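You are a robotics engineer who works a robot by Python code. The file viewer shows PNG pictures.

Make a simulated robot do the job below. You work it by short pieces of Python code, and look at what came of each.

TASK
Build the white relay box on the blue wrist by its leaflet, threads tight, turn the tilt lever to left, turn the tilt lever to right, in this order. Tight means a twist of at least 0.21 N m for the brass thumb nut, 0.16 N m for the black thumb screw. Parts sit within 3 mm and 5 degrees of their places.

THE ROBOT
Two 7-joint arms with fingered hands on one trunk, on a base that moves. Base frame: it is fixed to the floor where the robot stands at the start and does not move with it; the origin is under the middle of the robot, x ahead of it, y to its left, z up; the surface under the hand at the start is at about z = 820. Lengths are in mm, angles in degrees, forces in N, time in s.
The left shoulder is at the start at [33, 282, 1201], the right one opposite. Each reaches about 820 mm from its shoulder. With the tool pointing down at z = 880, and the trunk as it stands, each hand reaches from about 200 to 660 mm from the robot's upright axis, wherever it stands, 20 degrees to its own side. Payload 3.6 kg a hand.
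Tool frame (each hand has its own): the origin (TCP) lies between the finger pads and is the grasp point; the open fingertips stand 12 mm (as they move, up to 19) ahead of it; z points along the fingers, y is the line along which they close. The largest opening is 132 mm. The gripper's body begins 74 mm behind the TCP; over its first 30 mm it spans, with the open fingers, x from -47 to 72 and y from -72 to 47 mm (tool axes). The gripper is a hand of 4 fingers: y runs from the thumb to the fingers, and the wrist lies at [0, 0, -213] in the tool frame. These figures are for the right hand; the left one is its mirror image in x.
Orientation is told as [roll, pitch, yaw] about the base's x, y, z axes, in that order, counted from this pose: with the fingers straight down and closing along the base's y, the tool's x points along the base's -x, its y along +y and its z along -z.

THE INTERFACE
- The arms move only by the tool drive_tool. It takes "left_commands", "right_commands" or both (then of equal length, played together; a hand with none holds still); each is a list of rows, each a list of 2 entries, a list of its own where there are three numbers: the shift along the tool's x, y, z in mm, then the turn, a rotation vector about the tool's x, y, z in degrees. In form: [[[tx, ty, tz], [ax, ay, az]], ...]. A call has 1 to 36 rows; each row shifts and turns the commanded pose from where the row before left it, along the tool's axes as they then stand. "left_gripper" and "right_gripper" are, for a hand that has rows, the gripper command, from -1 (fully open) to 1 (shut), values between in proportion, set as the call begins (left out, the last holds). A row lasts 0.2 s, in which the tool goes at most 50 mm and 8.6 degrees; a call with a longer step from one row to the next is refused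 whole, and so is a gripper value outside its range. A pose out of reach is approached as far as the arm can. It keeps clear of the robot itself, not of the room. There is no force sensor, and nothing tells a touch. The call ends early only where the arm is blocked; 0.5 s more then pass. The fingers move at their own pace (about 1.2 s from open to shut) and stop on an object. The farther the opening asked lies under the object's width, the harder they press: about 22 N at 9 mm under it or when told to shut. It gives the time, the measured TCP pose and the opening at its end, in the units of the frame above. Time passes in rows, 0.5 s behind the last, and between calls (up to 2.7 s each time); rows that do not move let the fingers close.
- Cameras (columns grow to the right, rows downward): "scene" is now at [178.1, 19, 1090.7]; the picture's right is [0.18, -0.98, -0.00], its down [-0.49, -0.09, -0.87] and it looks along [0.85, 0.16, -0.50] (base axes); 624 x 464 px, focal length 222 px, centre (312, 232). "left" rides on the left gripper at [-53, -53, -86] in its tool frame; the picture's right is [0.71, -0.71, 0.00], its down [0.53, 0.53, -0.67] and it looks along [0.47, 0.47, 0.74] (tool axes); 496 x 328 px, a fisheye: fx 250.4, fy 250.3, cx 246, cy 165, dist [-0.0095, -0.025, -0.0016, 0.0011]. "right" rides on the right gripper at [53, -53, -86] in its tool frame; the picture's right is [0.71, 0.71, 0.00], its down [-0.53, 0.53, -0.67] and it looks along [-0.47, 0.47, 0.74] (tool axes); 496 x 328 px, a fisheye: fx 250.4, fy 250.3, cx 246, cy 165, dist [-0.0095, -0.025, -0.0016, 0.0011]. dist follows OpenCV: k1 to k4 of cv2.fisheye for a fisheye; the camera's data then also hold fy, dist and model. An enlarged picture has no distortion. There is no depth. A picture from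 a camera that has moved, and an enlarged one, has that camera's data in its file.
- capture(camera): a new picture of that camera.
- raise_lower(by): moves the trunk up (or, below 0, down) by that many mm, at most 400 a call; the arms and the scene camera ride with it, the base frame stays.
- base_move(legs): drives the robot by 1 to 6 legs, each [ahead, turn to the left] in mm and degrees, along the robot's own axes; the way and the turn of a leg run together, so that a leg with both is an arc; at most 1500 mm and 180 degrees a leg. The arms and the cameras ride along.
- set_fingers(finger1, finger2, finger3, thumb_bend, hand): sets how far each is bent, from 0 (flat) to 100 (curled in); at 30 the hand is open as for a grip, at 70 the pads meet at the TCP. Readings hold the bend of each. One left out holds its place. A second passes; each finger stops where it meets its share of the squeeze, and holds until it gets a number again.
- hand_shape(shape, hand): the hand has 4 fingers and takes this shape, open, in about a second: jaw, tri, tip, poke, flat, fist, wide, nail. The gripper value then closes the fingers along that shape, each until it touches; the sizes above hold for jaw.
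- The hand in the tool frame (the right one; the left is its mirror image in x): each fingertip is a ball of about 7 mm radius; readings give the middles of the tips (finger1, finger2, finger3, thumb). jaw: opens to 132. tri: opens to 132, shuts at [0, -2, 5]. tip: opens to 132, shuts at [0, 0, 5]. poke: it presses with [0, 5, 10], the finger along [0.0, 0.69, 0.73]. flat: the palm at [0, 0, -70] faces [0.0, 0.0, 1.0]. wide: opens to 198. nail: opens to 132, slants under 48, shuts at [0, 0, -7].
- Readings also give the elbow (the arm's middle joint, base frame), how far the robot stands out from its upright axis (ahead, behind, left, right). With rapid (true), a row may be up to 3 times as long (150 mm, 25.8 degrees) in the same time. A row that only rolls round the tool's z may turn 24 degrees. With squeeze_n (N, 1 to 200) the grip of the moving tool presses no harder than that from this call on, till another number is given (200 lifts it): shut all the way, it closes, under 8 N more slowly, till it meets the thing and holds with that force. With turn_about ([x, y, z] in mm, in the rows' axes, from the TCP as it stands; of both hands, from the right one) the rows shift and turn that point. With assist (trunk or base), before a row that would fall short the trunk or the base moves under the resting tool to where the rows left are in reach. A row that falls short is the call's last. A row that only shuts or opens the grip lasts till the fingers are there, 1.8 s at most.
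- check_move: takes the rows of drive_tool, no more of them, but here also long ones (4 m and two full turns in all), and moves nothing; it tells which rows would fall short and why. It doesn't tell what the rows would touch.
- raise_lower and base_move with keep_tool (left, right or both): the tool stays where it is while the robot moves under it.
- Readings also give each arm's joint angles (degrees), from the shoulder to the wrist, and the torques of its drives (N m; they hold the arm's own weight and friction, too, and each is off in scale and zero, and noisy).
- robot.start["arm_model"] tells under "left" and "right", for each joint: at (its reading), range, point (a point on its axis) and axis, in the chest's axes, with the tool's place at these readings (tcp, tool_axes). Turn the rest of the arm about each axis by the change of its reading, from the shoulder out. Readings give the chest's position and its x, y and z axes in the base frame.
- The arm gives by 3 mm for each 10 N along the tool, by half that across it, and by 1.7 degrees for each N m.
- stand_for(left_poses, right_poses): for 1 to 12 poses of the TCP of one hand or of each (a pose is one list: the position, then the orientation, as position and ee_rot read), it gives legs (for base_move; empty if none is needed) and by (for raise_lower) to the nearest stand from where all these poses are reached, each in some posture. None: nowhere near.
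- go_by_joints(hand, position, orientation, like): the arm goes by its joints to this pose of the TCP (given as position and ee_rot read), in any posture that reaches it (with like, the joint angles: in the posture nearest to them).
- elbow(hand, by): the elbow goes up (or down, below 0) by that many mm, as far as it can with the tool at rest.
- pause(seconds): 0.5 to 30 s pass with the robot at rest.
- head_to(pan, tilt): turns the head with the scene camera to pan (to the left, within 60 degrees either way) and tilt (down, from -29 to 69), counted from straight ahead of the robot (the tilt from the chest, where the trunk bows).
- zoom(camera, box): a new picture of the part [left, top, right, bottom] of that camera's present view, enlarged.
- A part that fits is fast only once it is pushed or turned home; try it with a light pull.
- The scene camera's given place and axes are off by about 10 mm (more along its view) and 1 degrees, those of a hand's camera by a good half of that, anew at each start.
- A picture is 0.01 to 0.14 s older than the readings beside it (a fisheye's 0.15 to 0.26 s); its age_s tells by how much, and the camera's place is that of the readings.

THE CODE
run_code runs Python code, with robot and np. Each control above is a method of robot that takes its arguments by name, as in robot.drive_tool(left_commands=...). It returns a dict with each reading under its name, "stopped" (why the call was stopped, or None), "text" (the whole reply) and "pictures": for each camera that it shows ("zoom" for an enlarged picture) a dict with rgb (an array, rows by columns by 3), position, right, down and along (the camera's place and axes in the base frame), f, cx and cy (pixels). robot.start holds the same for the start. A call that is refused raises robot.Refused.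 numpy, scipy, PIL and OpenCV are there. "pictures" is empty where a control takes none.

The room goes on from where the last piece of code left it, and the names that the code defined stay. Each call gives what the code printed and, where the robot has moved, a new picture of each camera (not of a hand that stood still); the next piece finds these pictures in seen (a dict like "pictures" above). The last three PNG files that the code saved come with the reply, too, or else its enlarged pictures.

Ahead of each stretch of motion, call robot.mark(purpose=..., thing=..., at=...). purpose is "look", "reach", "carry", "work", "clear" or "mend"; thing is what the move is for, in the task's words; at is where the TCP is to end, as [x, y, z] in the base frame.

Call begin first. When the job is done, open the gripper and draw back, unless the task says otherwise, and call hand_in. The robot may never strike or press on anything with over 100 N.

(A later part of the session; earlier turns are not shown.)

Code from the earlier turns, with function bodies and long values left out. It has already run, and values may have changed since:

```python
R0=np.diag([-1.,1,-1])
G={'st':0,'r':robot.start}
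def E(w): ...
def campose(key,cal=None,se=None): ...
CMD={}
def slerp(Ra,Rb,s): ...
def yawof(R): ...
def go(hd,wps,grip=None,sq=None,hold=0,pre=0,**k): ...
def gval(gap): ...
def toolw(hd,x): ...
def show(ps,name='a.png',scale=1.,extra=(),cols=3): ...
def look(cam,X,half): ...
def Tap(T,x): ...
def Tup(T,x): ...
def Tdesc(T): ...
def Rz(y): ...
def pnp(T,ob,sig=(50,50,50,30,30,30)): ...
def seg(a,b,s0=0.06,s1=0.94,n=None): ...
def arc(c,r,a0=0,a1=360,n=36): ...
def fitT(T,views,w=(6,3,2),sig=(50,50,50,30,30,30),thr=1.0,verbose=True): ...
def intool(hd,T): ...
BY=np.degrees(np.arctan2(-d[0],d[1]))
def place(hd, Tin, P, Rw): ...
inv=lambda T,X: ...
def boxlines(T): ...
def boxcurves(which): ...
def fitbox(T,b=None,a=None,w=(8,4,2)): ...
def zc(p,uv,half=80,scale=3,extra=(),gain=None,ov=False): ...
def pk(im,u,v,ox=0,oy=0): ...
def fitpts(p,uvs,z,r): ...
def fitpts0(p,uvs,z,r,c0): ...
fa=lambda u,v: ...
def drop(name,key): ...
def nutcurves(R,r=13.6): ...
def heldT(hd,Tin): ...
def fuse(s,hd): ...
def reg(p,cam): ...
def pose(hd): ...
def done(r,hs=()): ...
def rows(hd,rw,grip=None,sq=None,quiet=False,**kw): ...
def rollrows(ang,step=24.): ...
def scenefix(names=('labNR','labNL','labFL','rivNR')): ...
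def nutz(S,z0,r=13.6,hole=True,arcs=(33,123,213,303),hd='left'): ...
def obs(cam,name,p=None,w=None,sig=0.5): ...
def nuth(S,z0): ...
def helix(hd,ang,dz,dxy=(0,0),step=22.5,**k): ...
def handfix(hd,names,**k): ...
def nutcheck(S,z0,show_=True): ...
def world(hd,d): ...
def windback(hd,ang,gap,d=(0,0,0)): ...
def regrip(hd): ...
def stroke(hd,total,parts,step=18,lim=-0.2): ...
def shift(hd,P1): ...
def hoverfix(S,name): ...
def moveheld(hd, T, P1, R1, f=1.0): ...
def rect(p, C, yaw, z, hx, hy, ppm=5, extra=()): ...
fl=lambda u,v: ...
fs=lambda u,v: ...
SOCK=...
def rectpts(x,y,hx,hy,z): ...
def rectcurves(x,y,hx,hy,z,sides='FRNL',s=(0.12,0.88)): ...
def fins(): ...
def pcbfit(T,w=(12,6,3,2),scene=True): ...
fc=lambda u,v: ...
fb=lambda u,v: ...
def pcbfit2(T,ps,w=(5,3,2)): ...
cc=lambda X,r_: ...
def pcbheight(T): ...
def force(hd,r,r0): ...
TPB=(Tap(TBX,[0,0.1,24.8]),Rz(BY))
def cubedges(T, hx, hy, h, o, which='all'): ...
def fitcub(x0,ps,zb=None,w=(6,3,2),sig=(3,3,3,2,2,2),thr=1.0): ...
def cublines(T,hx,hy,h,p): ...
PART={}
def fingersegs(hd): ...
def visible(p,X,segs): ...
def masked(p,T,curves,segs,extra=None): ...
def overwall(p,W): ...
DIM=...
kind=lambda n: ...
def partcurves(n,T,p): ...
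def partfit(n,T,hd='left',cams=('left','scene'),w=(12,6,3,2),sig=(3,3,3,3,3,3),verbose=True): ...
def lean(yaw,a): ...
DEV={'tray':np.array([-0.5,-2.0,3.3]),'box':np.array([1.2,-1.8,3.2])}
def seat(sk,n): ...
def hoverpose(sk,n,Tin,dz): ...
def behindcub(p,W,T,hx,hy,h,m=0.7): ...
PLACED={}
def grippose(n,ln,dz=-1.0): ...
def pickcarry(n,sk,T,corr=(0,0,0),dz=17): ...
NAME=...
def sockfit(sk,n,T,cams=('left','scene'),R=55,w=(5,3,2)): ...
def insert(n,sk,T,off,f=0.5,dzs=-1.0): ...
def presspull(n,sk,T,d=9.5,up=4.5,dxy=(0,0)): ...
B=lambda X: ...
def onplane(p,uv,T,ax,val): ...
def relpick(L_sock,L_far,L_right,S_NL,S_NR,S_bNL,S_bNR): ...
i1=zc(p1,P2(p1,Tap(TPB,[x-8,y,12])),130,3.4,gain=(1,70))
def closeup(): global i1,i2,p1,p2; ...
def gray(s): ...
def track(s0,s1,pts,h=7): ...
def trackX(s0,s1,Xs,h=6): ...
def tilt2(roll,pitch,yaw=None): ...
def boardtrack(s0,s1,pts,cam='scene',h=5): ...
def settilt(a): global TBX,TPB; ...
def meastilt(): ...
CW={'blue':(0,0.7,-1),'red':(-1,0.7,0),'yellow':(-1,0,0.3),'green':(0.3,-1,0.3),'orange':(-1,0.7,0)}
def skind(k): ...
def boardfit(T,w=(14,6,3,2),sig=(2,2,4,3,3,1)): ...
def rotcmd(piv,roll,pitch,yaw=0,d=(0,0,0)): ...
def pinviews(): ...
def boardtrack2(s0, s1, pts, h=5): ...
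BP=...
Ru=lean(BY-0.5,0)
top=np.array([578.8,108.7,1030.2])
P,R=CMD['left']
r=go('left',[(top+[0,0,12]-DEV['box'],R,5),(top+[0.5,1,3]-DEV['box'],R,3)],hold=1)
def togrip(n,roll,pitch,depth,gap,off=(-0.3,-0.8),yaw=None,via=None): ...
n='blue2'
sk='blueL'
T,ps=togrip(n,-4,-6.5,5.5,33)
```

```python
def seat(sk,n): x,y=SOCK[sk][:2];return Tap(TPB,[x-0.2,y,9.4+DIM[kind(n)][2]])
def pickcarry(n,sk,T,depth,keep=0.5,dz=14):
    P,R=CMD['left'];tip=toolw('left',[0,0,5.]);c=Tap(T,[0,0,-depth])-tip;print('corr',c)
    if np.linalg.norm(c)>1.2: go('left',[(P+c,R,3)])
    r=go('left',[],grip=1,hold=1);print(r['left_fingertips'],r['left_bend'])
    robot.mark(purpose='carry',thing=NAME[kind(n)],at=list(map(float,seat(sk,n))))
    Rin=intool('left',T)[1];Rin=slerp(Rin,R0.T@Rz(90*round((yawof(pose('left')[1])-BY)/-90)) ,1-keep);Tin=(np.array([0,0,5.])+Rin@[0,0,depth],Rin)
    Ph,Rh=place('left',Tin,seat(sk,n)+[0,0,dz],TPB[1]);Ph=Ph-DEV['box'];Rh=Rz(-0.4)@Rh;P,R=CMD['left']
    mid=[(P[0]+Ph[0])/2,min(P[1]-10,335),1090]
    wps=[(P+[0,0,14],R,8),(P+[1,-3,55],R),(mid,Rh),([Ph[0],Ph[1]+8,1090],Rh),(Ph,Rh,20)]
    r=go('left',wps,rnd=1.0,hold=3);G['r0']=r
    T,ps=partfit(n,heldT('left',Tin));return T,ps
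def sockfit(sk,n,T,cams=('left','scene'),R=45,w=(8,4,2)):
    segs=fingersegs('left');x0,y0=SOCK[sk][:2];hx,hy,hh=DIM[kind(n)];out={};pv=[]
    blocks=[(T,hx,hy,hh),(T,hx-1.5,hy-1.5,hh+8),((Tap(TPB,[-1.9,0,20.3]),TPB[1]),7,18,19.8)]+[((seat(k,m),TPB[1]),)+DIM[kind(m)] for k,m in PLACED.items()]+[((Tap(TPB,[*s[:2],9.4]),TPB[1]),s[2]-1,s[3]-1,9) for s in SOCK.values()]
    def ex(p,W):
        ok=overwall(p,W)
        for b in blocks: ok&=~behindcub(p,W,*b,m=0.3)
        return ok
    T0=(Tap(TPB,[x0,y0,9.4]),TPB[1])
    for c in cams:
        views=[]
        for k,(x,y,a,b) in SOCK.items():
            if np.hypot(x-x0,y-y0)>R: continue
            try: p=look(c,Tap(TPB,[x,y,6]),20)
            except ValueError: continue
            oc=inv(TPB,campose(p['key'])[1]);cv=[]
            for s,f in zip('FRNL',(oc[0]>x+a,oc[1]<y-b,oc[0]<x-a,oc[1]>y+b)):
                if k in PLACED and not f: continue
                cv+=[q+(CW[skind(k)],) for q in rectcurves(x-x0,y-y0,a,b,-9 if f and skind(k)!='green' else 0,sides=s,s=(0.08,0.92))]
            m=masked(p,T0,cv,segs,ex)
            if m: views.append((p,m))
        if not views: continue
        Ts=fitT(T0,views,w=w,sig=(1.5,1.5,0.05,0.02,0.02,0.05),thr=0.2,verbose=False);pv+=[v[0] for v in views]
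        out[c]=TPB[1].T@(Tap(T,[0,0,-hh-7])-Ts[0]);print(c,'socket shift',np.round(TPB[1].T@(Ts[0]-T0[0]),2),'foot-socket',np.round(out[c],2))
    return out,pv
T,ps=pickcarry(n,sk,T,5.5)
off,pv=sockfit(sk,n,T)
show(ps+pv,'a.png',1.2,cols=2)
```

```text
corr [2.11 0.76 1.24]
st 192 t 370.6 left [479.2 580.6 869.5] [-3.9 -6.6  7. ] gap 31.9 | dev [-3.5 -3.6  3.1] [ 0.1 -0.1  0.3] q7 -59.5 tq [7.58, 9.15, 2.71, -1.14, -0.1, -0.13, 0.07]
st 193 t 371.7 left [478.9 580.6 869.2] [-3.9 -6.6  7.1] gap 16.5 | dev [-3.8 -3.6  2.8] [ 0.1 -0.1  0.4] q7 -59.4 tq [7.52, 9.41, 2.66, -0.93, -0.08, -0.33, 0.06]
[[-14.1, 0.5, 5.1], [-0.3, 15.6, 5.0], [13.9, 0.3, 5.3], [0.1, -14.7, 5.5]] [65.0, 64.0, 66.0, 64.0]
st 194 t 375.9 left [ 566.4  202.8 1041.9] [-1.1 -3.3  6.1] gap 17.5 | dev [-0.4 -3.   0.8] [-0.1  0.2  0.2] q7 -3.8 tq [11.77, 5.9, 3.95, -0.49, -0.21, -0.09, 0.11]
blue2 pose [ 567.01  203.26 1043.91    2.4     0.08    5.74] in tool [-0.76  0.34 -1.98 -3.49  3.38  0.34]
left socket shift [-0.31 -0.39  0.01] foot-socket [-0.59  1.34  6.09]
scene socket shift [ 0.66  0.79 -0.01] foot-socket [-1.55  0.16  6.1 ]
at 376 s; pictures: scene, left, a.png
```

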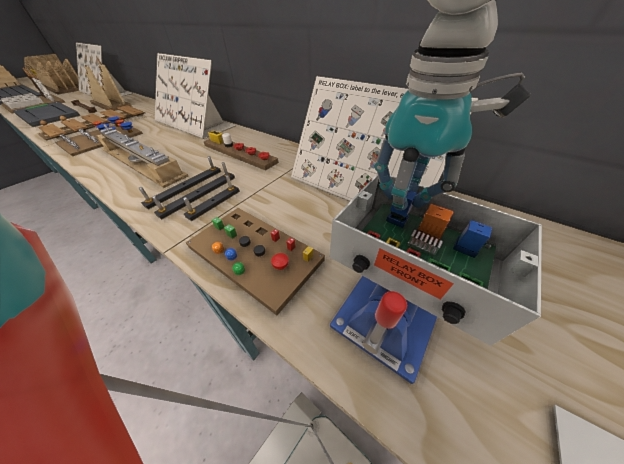

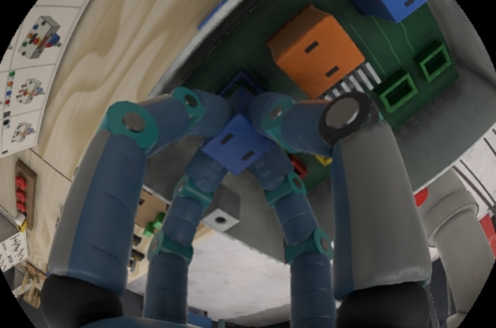

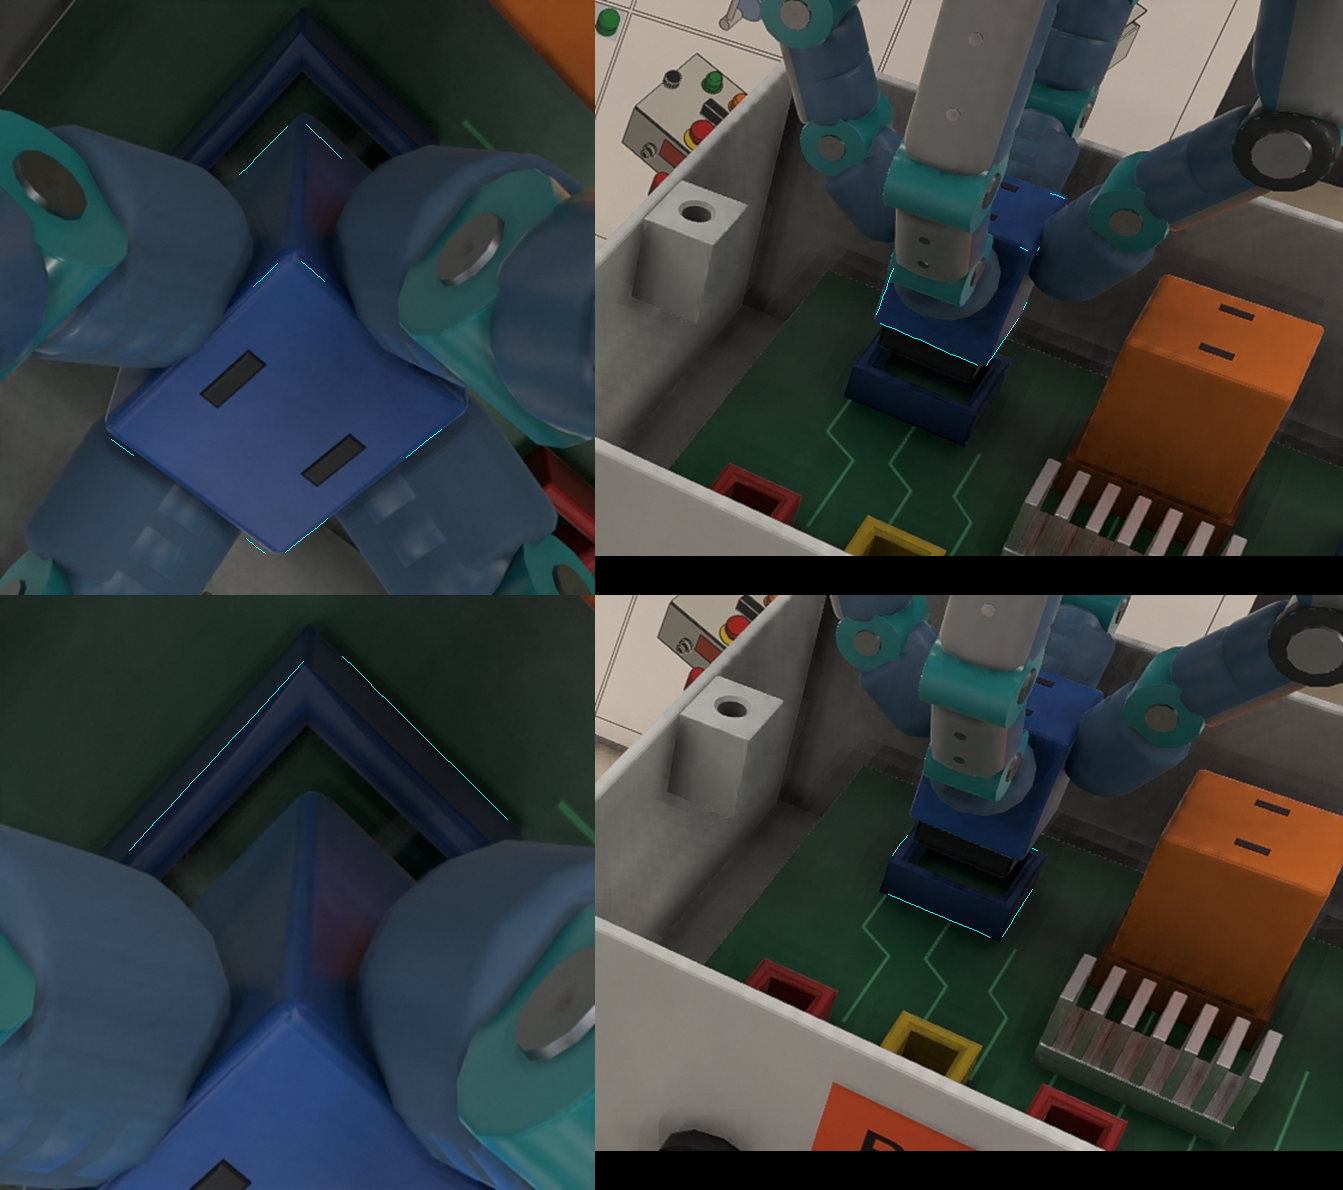

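```python
CW={'blue':(-1,1,0),'red':(-1,1,0),'yellow':(-1,0.6,0.4),'green':(0.3,-1,0.3),'orange':(-1,1,0)}
def relfit(sk,n,T,R=45,cams=('left','scene')):
    hh=DIM[kind(n)][2];segs=fingersegs('left');off,pv=sockfit(sk,n,T,R=R,w=(12,5,2),cams=cams);A=[];b=[];ps=[]
    for c in off:
        p=look(c,Tap(T,[0,0,-hh/2-2]),24);Tc=fitT(T,[(p,masked(p,T,partcurves(n,T,p),segs,overwall))],w=(6,3,2),sig=(2,2,0.02,0.3,0.3,0.3),thr=0.5,verbose=False);ps.append(p)
        d=off[c]+TPB[1].T@(Tap(Tc,[0,0,-hh-7])-Tap(T,[0,0,-hh-7]));v=TPB[1].T@(Tap(T,[0,0,-hh])-campose(p['key'])[1]);v=v/v[2];print(c,'rel',np.round(d,2),'per mm up',np.round(v[:2],2))
        A+=[[1,0,-v[0]],[0,1,-v[1]]];b+=[d[0],d[1]]
    A.append([0,0,0.4]);b.append(0);s=np.linalg.lstsq(np.array(A),np.array(b),rcond=None)[0];print('foot-socket',np.round(s[:2],2),'dz',round(s[2],2))
    return s,ps+pv
s,pv=relfit(sk,n,T)
show(pv,'a.png',1.2,cols=2)
```

```text
left socket shift [-0.53 -0.42  0.01] foot-socket [-0.36  1.37  6.09]
scene socket shift [ 0.13  0.68 -0.01] foot-socket [-1.03  0.27  6.1 ]
left rel [-0.35  0.87  6.09] per mm up [ 0.32 -0.41]
scene rel [-1.07  0.28  6.1 ] per mm up [-1.32 -0.21]
foot-socket [-0.54  0.68] dz -0.34
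at 376 s; pictures: a.png
```

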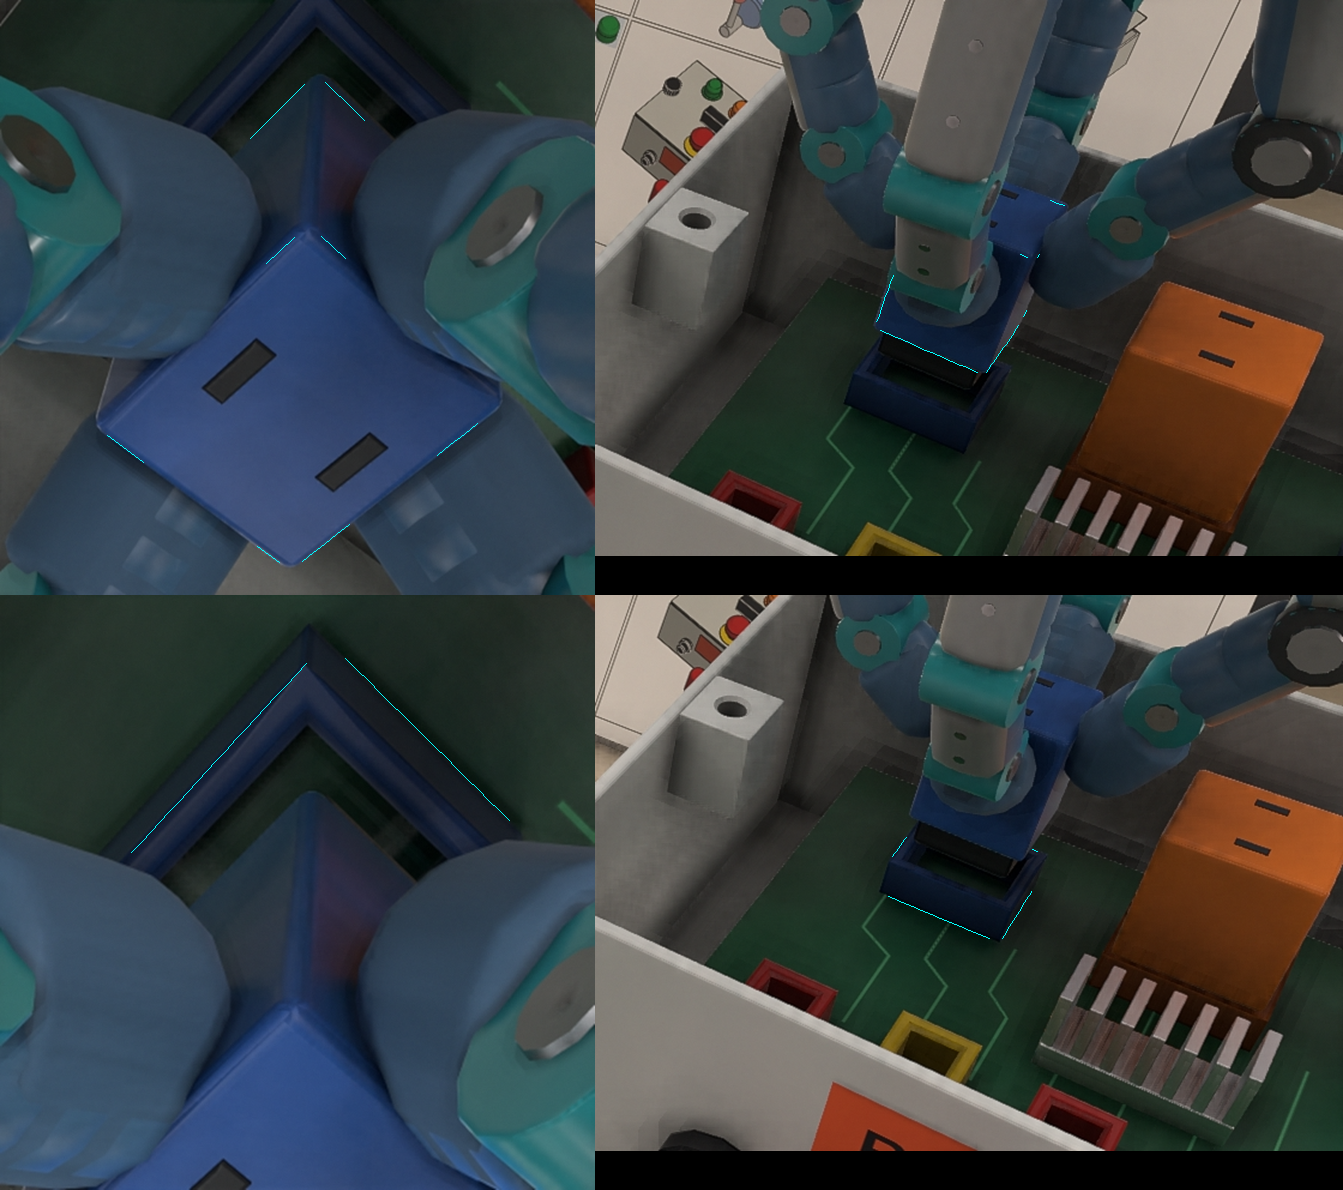

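```python
def relfit(sk,n,T,R=45,cams=('left','scene')):
    hh=DIM[kind(n)][2];segs=fingersegs('left');off={};pv=[];A=[];b=[];ps=[]
    for c in cams:
        o,v=sockfit(sk,n,T,R=R,w=(28,10,4,2) if c=='left' else (10,4,2),cams=(c,));off.update(o);pv+=v
    for c in off:
        p=look(c,Tap(T,[0,0,-hh/2-2]),24);Tc=fitT(T,[(p,masked(p,T,partcurves(n,T,p),segs,overwall))],w=(8,4,2),sig=(2,2,0.02,0.3,0.3,0.3),thr=0.5,verbose=False);ps.append(p)
        d=off[c]+TPB[1].T@(Tap(Tc,[0,0,-hh-7])-Tap(T,[0,0,-hh-7]));v=TPB[1].T@(Tap(T,[0,0,-hh])-campose(p['key'])[1]);v=v/v[2];print(c,'rel',np.round(d,2),'per mm up',np.round(v[:2],2))
        A+=[[1,0,-v[0]],[0,1,-v[1]]];b+=[d[0],d[1]]
    A.append([0,0,0.4]);b.append(0);s=np.linalg.lstsq(np.array(A),np.array(b),rcond=None)[0];print('foot-socket',np.round(s[:2],2),'dz',round(s[2],2))
    return s,ps+pv
s,pv=relfit(sk,n,T)
show(pv[2:],'a.png',1.2,cols=2)
```

```text
left socket shift [ 1.26 -0.43  0.01] foot-socket [-2.16  1.38  6.09]
scene socket shift [ 0.14  0.61 -0.01] foot-socket [-1.04  0.34  6.1 ]
left rel [-2.15  0.9   6.09] per mm up [ 0.32 -0.41]
scene rel [-1.09  0.34  6.1 ] per mm up [-1.32 -0.21]
foot-socket [-1.92  0.43] dz 0.61
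at 376 s; pictures: a.png
```

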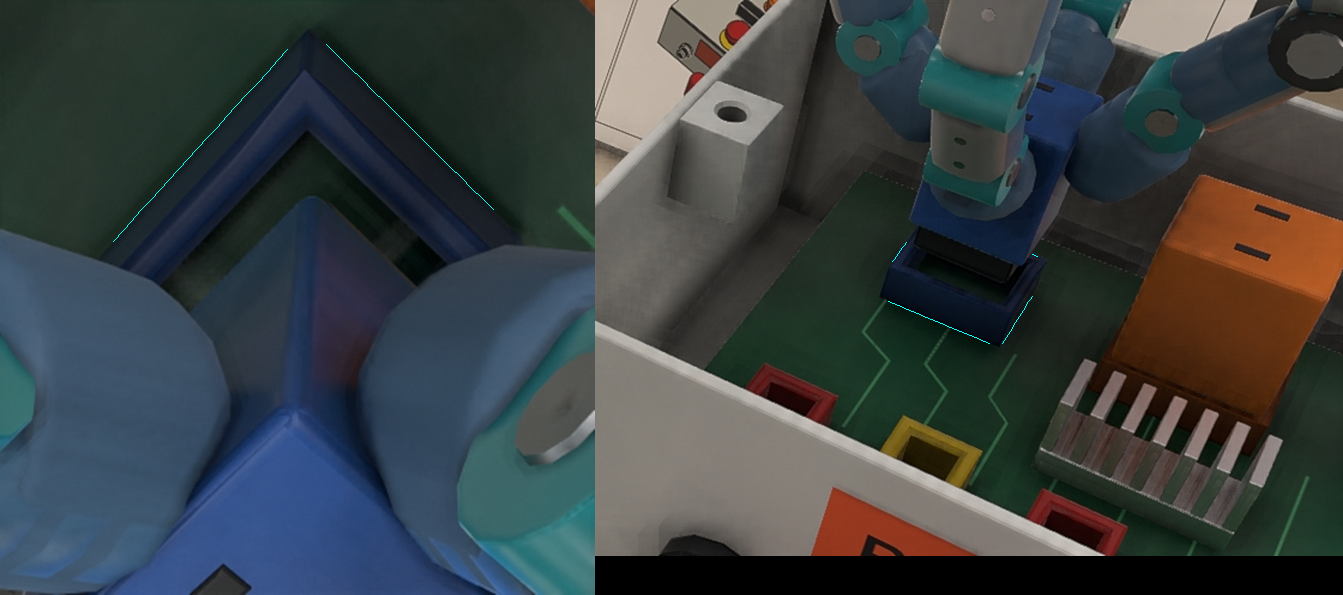

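```python
def lowerin(n,sk,T,s,left=3.0,f=0.7):
    hh=DIM[kind(n)][2];foot=Tap(T,[0,0,-hh-7]);Tin=intool('left',T)
    P1,R1=moveheld('left',(foot,T[1]),foot-TPB[1]@[s[0],s[1],0],TPB[1],f);h=T[0][2]+s[2]-seat(sk,n)[2];print('height',h)
    r=go('left',[(P1+[0,0,-max(h-11,0.5)],R1,2.5),(P1+[0,0,-(h-left)],R1,3)],hold=3);print('F',force('left',r,G['r0']))
    T,ps=partfit(n,heldT('left',Tin));e=T[0]-seat(sk,n);print('err',e);return T,ps,e
T,ps,e=lowerin(n,sk,T,s)
closeup()
```

```text
height 13.68637927232885
st 195 t 377.6 left [ 567.1  203.7 1035. ] [-2.1 -3.5  7.1] gap 17.6 | dev [-1.6 -2.5  4.6] [0.  0.1 0.3] q7 -3.4 tq [10.03, 4.29, 3.09, -0.4, -0.16, -0.21, 0.13]
F [ 0.  -1.3 -5.1]
blue2 pose [ 567.63  204.07 1037.28    0.82   -0.2     6.83] in tool [-0.69  0.22 -2.22 -2.92  3.29  0.11]
err [-0.03  0.5   6.44]
at 378 s; pictures: scene, left, a.png
```

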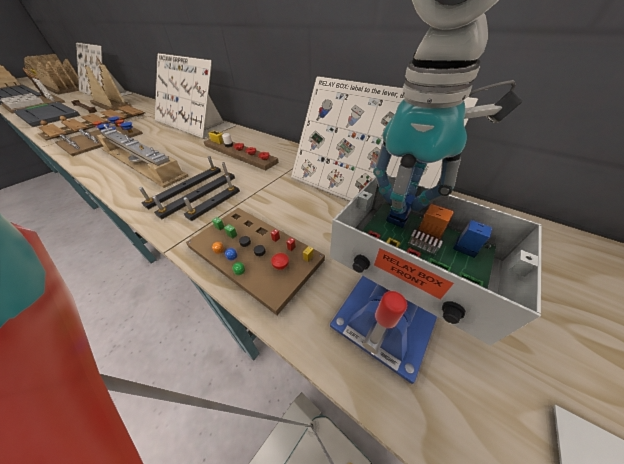

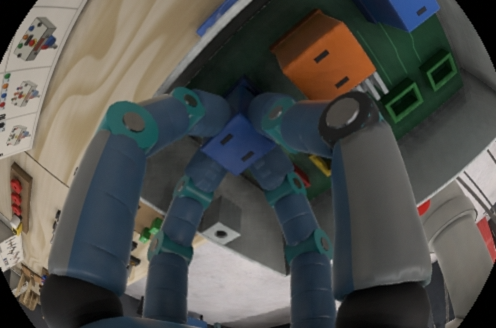

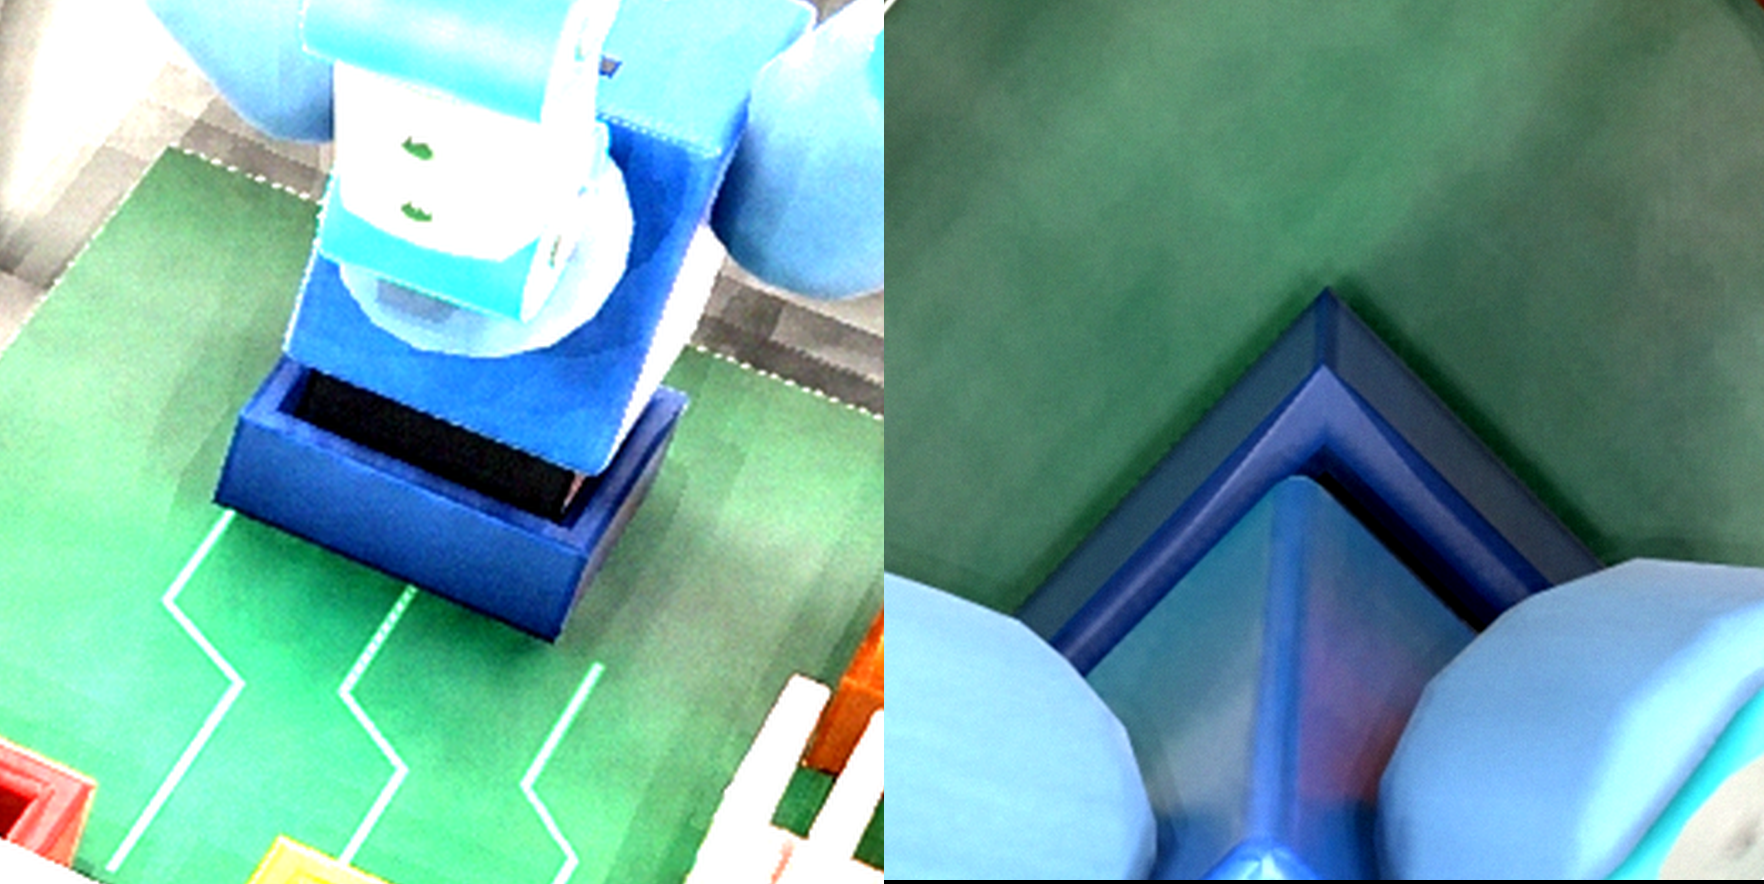

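```python
robot.mark(purpose='work',thing='blue relay',at=[567,204,1028])
P,R=CMD['left']
r=go('left',[(P+[0,0,-7],R,2.5)],hold=2);print('F',force('left',r,G['r0']))
T,ps=partfit(n,(T[0]*[1,1,0]+[0,0,pose('left')[0][2]+2.4],T[1]));e=T[0]-seat(sk,n);print('err',e)
closeup()
```

```text
st 196 t 378.9 left [ 566.5  203.5 1029.3] [-2.  -3.3  7.1] gap 17.6 | dev [-2.2 -2.7  5.8] [0.1 0.3 0.3] q7 -3.5 tq [9.93, 4.84, 2.94, -0.66, -0.33, -0.22, 0.12]
F [ 1.  -1.  -5.8]
blue2 pose [ 567.34  203.83 1032.91    1.31    0.34    6.49] in tool [-1.12  0.05 -3.57 -3.32  3.64  0.44]
err [-0.31  0.26  2.08]
at 379 s; pictures: scene, left, a.png
```

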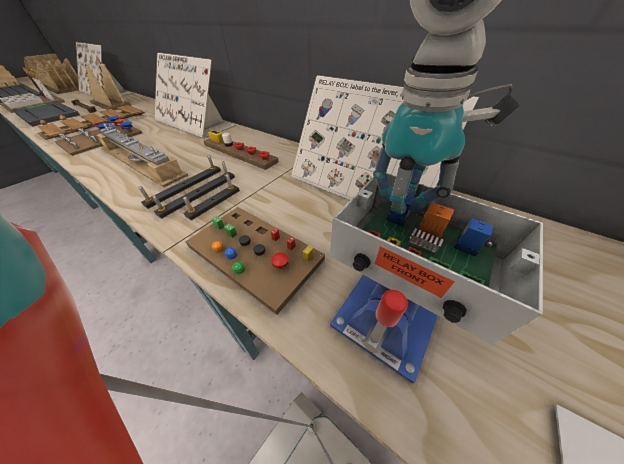

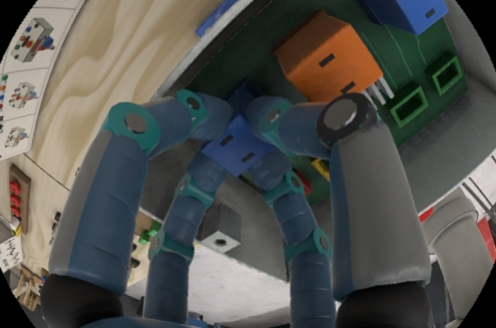

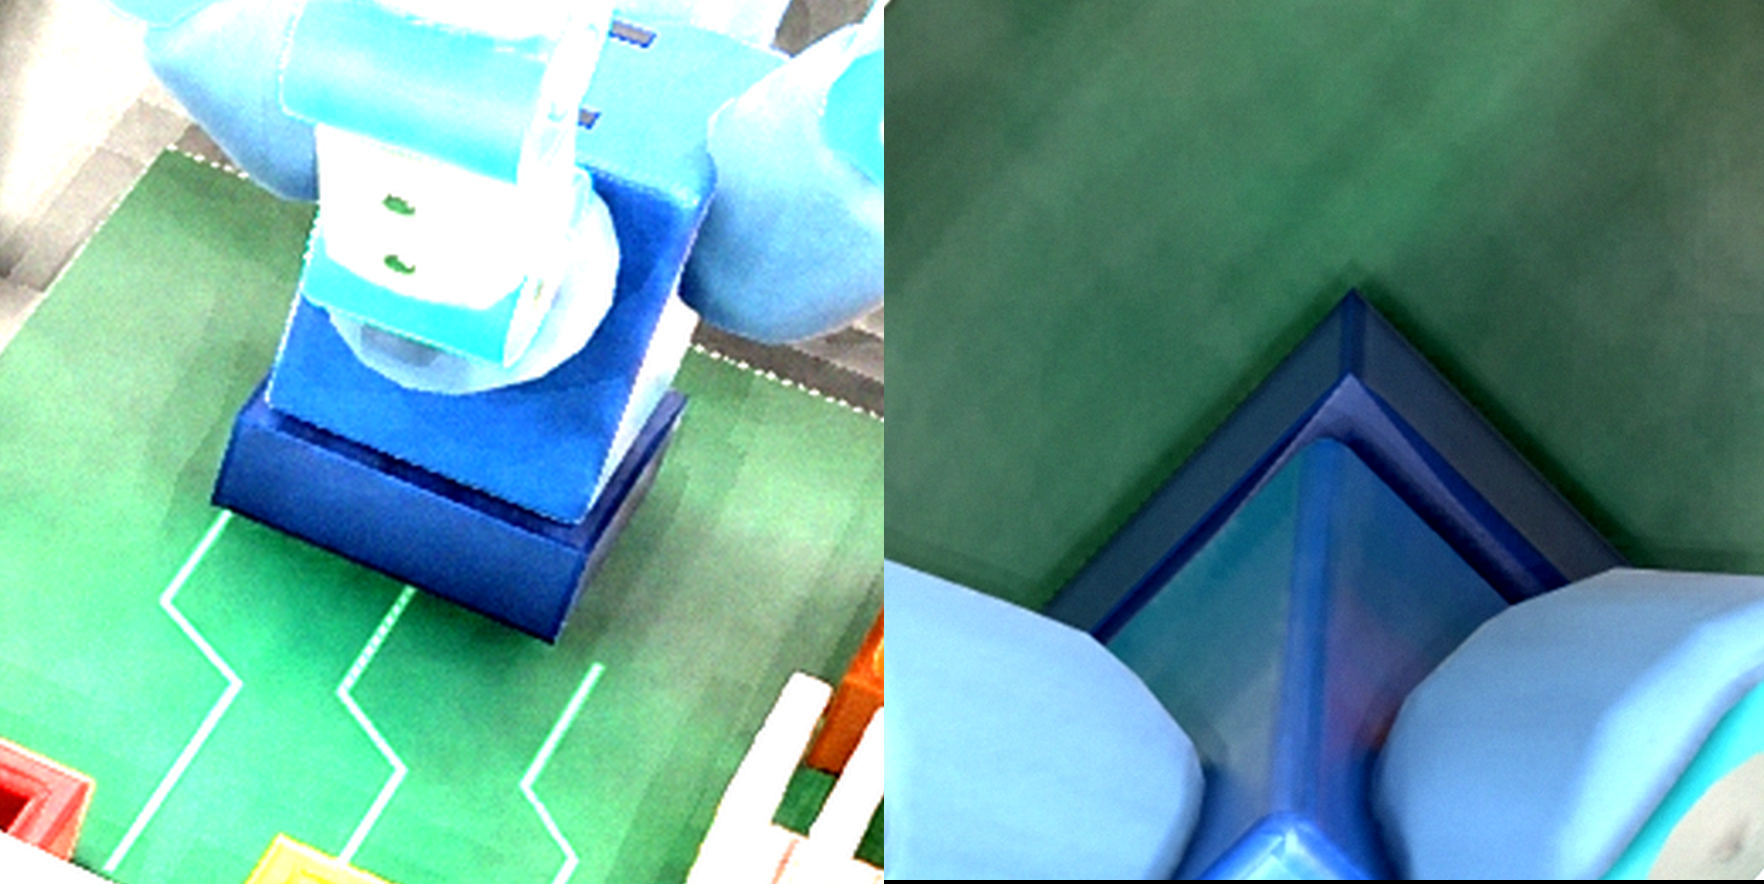

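```python
P,R=CMD['left']
r=go('left',[(P+[0,0,-7.5],R,2.5)],hold=1);print('F',force('left',r,G['r0']));closeup();ia=i1
r=go('left',[(P+[0,0,1.0],R,4)],hold=3);print('F',force('left',r,G['r0']))
closeup();show([ia,i1],'a.png')
```

```text
st 197 t 380.0 left [ 566.7  203.2 1028. ] [-2.  -3.8  7.2] gap 17.9 | dev [-2.  -3.  12.1] [ 0.2 -0.2  0.4] q7 -2.9 tq [6.18, 1.99, 0.59, -0.94, -0.39, -1.15, 0.16]
F [  3.4  -5.4 -19.3]
st 198 t 381.5 left [ 566.8  203.3 1029. ] [-1.9 -3.5  7.1] gap 17.8 | dev [-1.9 -3.   4.6] [0.3 0.1 0.4] q7 -3.2 tq [11.09, 4.37, 3.8, -1.68, -0.62, -1.01, 0.1]
F [ 3.9 -3.9 -6.4]
at 382 s; pictures: scene, a.png
```

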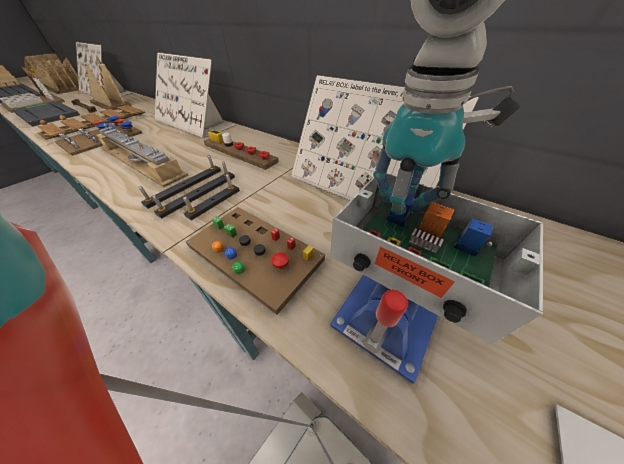

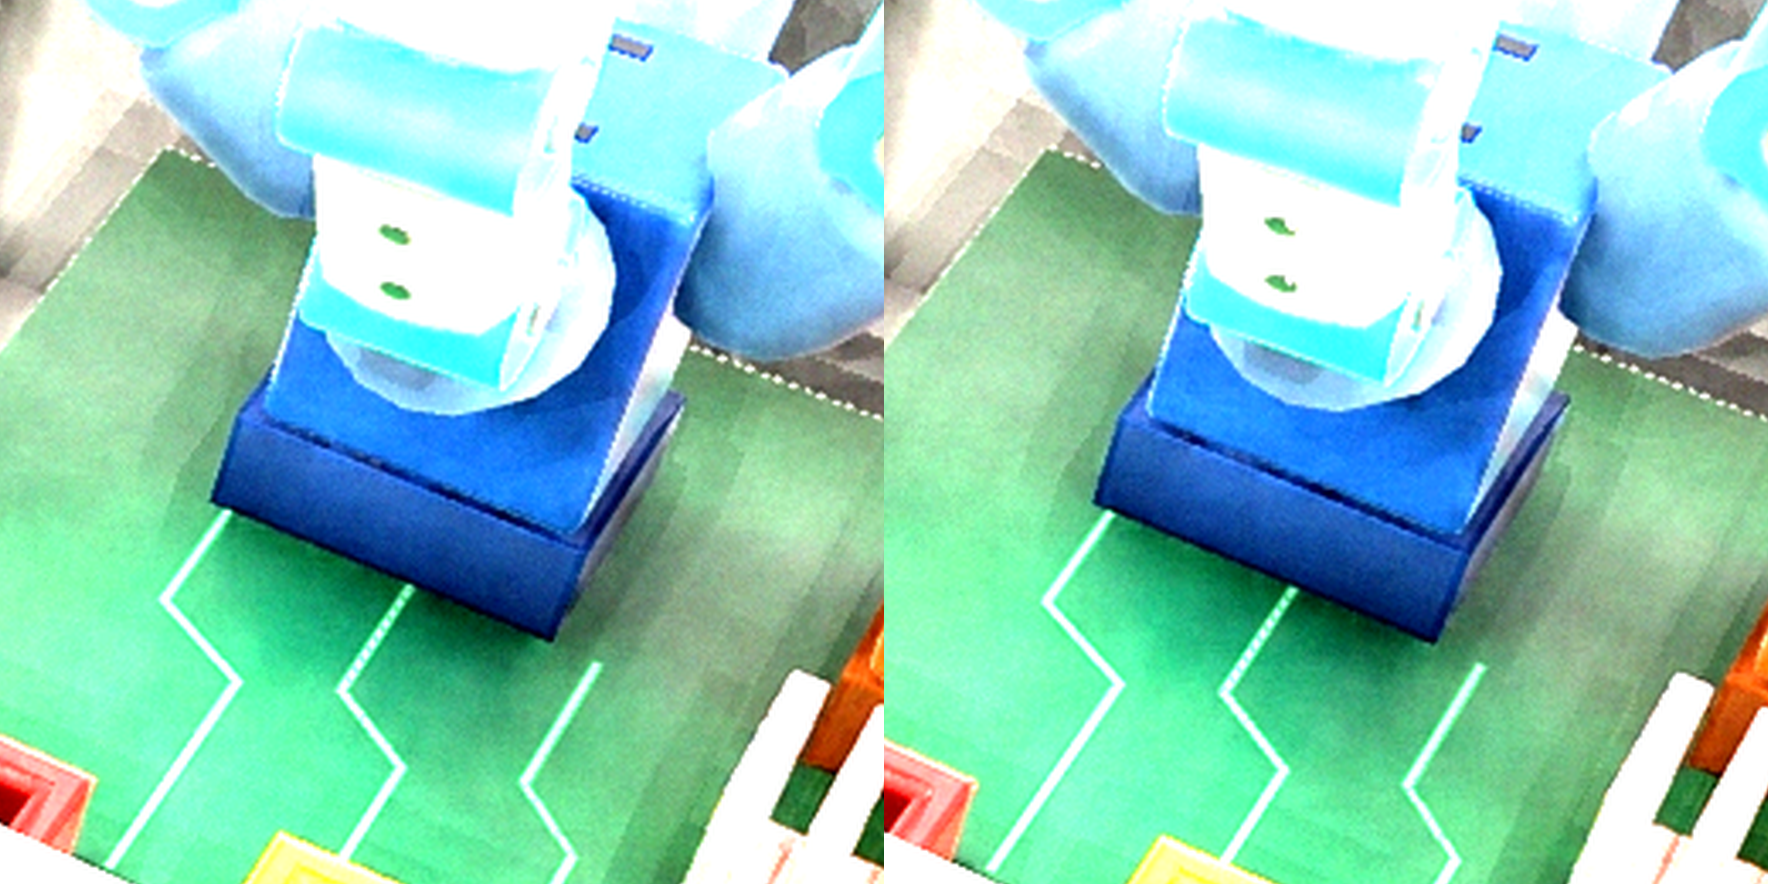

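```python
def toppress(n,sk,F=8.0,gap=3,R=None,top=None):
    top=seat(sk,n) if top is None else top;R=lean(BY-0.5,0) if R is None else R
    r=go('left',[(top+[0,0,19]-DEV['box'],R,6)],grip=gval(gap),hold=1);G['r1']=r
    P,R=CMD['left'];c=top+[0,0,19]-pose('left')[0]
    r=go('left',[(P+c*[1,1,0]+[0,0,c[2]-6],R,5),(P+c+[0.4,0,-7-F],R,3)],hold=1);print('F',force('left',r,G['r1']))
P,R=CMD['left']
go('left',[(P+[-1.2,1.2,3],R,3)])
P,R=CMD['left'];DEV['box']=np.array([-0.7,-2.4,3.0])
go('left',[(P+[-0.3,0.3,3],R,3),(P+[0,0,18],R,7)],grip=gval(25),ease=False)
closeup();ia=i1
toppress(n,sk)
closeup();show([ia,i1],'a.png')
```

```text
st 199 t 382.0 left [ 566.9  204.2 1029. ] [-1.9 -3.4  7. ] gap 17.8 | dev [-0.6 -3.3  1.5] [0.2 0.2 0.3] q7 -3.3 tq [12.88, 7.24, 4.27, -1.96, -0.54, 0.02, 0.05]
st 200 t 383.3 left [ 567.7  205.  1048.9] [-2.  -3.5  7.1] gap 25.5 | dev [ 0.2 -2.5  3.5] [0.1 0.1 0.4] q7 -3.5 tq [11.88, 4.97, 3.8, -0.8, -0.13, 0.01, 0.16]
st 201 t 384.2 left [ 568.5  204.6 1049.8] [0.1 0.2 6.5] gap 6.4 | dev [ 0.1 -1.4  2.9] [0.1 0.2 0.3] q7 -8.8 tq [11.86, 5.95, 3.88, -0.44, -0.22, -0.15, 0.18]
st 202 t 386.1 left [ 567.   202.5 1042.6] [-0.  -0.2  6.5] gap 4.1 | dev [-0.9 -2.4 10.7] [ 0.  -0.2  0.2] q7 -8.5 tq [6.49, 3.03, 0.72, -0.26, -0.33, -0.51, 0.14]
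F [  0.8  -2.2 -15.2]
at 386 s; pictures: scene, left, a.png
```

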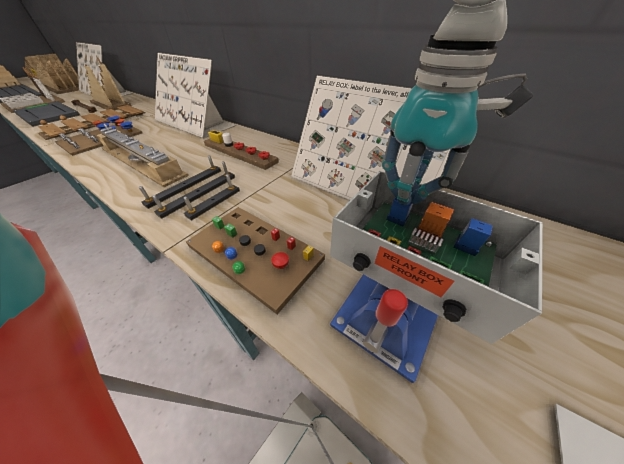

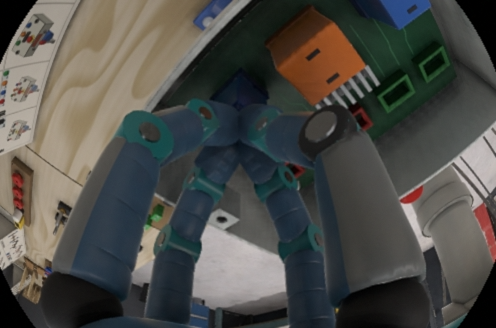

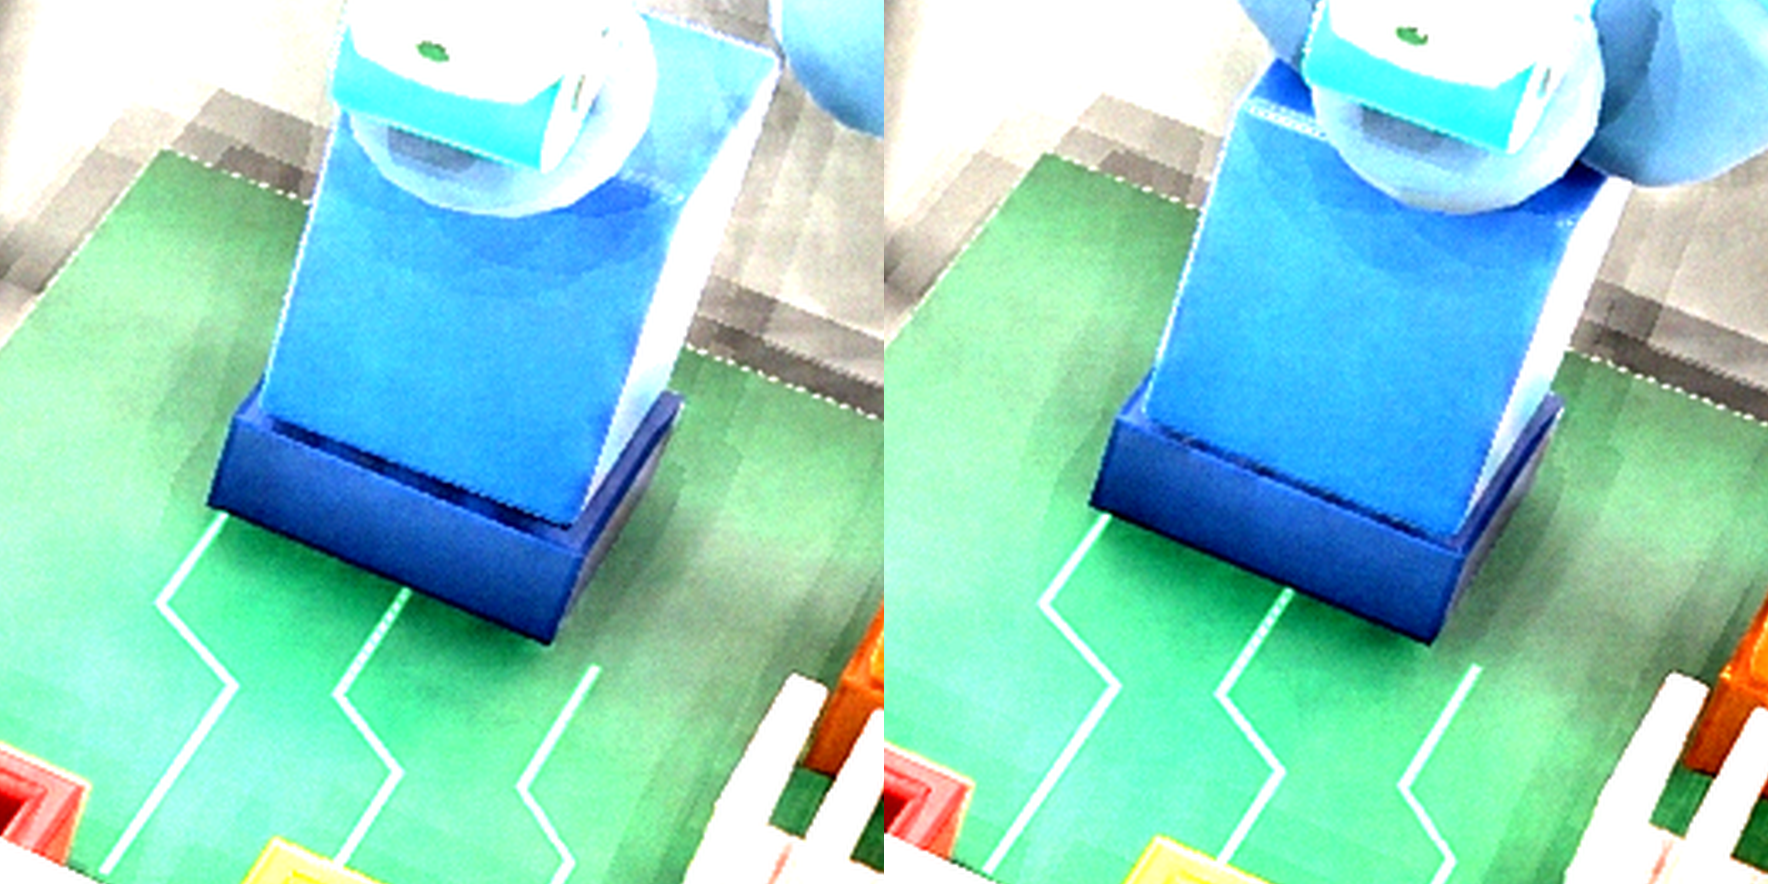

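```python
PLACED['blueL']='blue2';DEV['tray']=np.array([-1.3,-2.4,3.2])
n='red2';sk='red2'
T,ps=togrip(n,0,8,4.0,27,off=(-0.4,-0.9))
ms=meastilt()
show(ps+[look('scene',Tap(TPB,[25,15,15]),60)],'a.png',1.0)
```

```text
st 203 t 387.0 left [ 567.   202.  1061.5] [0.1 0.2 6.5] gap 2.8 | dev [-0.9 -2.9  3.5] [0.1 0.2 0.2] q7 -8.8 tq [11.79, 5.27, 3.99, -1.01, -0.13, -0.07, 0.09]
st 204 t 390.3 left [494.9 436.5 865.2] [-0.   7.9  6.6] gap 24.7 | dev [-3.6 -3.   1.8] [-0.  -0.1  0.3] q7 -39.4 tq [9.76, 7.71, 2.71, 0.3, -0.1, 0.02, 0.16]
red2 pose [496.65 436.92 866.25   0.19  -0.5    7.04] in tool [-1.65  0.26 -1.32 -0.14 -8.45 -0.49]
[[-20.8, -0.1, 6.0], [-0.1, 20.1, 6.2], [20.1, 0.0, 6.0], [-0.1, -20.1, 6.1]]
lugL 0.56 [-0.1 -0.5] 1.0
lugR 0.57 [ 1.4 -1.2] 0.96
at 390 s; pictures: scene, left, a.png
```

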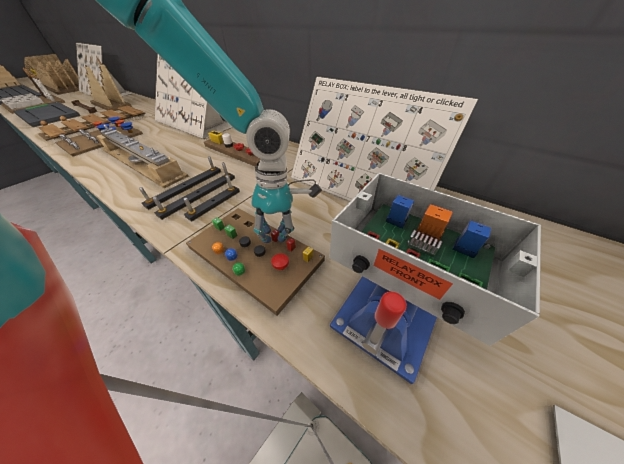

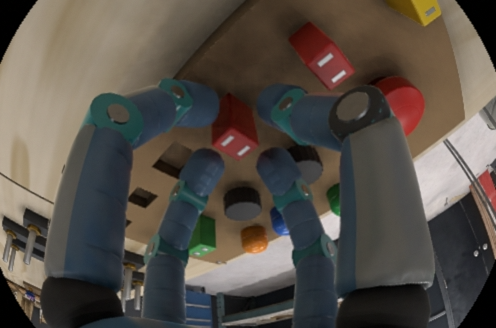

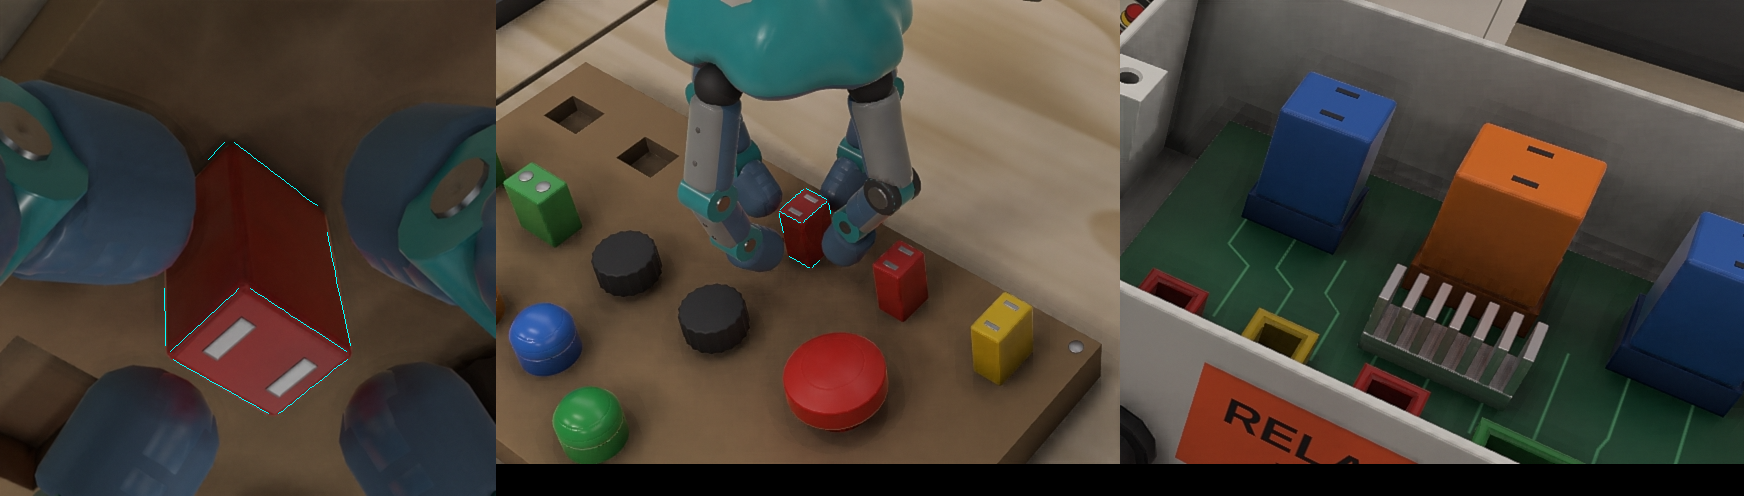

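```python
T,ps=pickcarry(n,sk,T,4.5,keep=0.5,dz=13)
s,pv=relfit(sk,n,T,R=35)
show(ps+pv,'a.png',1.0,cols=3)
```

```text
corr [2.5  0.57 1.53]
st 205 t 391.0 left [498.3 437.4 866.1] [-0.   8.   6.5] gap 24.7 | dev [-2.6 -2.6  1.2] [-0.   0.   0.2] q7 -40.3 tq [10.24, 7.21, 2.81, -0.64, 0.0, 0.12, 0.05]
st 206 t 392.1 left [499.  437.5 867.2] [-0.   8.   6.5] gap 9.9 | dev [-1.9 -2.5  2.2] [-0.   0.   0.2] q7 -40.4 tq [9.44, 6.8, 3.22, -0.21, -0.09, -0.07, 0.06]
[[-12.2, -0.5, 5.0], [0.2, 9.8, 4.5], [11.5, 0.2, 5.4], [0.6, -10.9, 6.0]] [67.0, 68.0, 67.0, 67.0]
st 207 t 396.4 left [ 512.3  156.1 1039.7] [0.4 4.3 6.5] gap 10.0 | dev [-1.  -1.5  2.3] [-0.1  0.   0.4] q7 1.0 tq [11.45, 5.64, 3.94, -0.28, -0.15, -0.08, 0.09]
red2 pose [ 512.15  155.84 1040.2    -1.94    0.33    5.26] in tool [ 0.17 -0.28 -0.47  2.19 -3.96  1.25]
left socket shift [-0.18  0.83 -0.01] foot-socket [-0.18 -1.51  6.31]
scene socket shift [ 0.27  0.73 -0.01] foot-socket [-0.64 -1.4   6.31]
left rel [-0.22 -1.51  6.31] per mm up [ 0.47 -0.45]
scene rel [-0.64 -0.95  6.31] per mm up [-1.03 -0.01]
foot-socket [-0.34 -1.16] dz -0.32
at 396 s; pictures: scene, left, a.png
```

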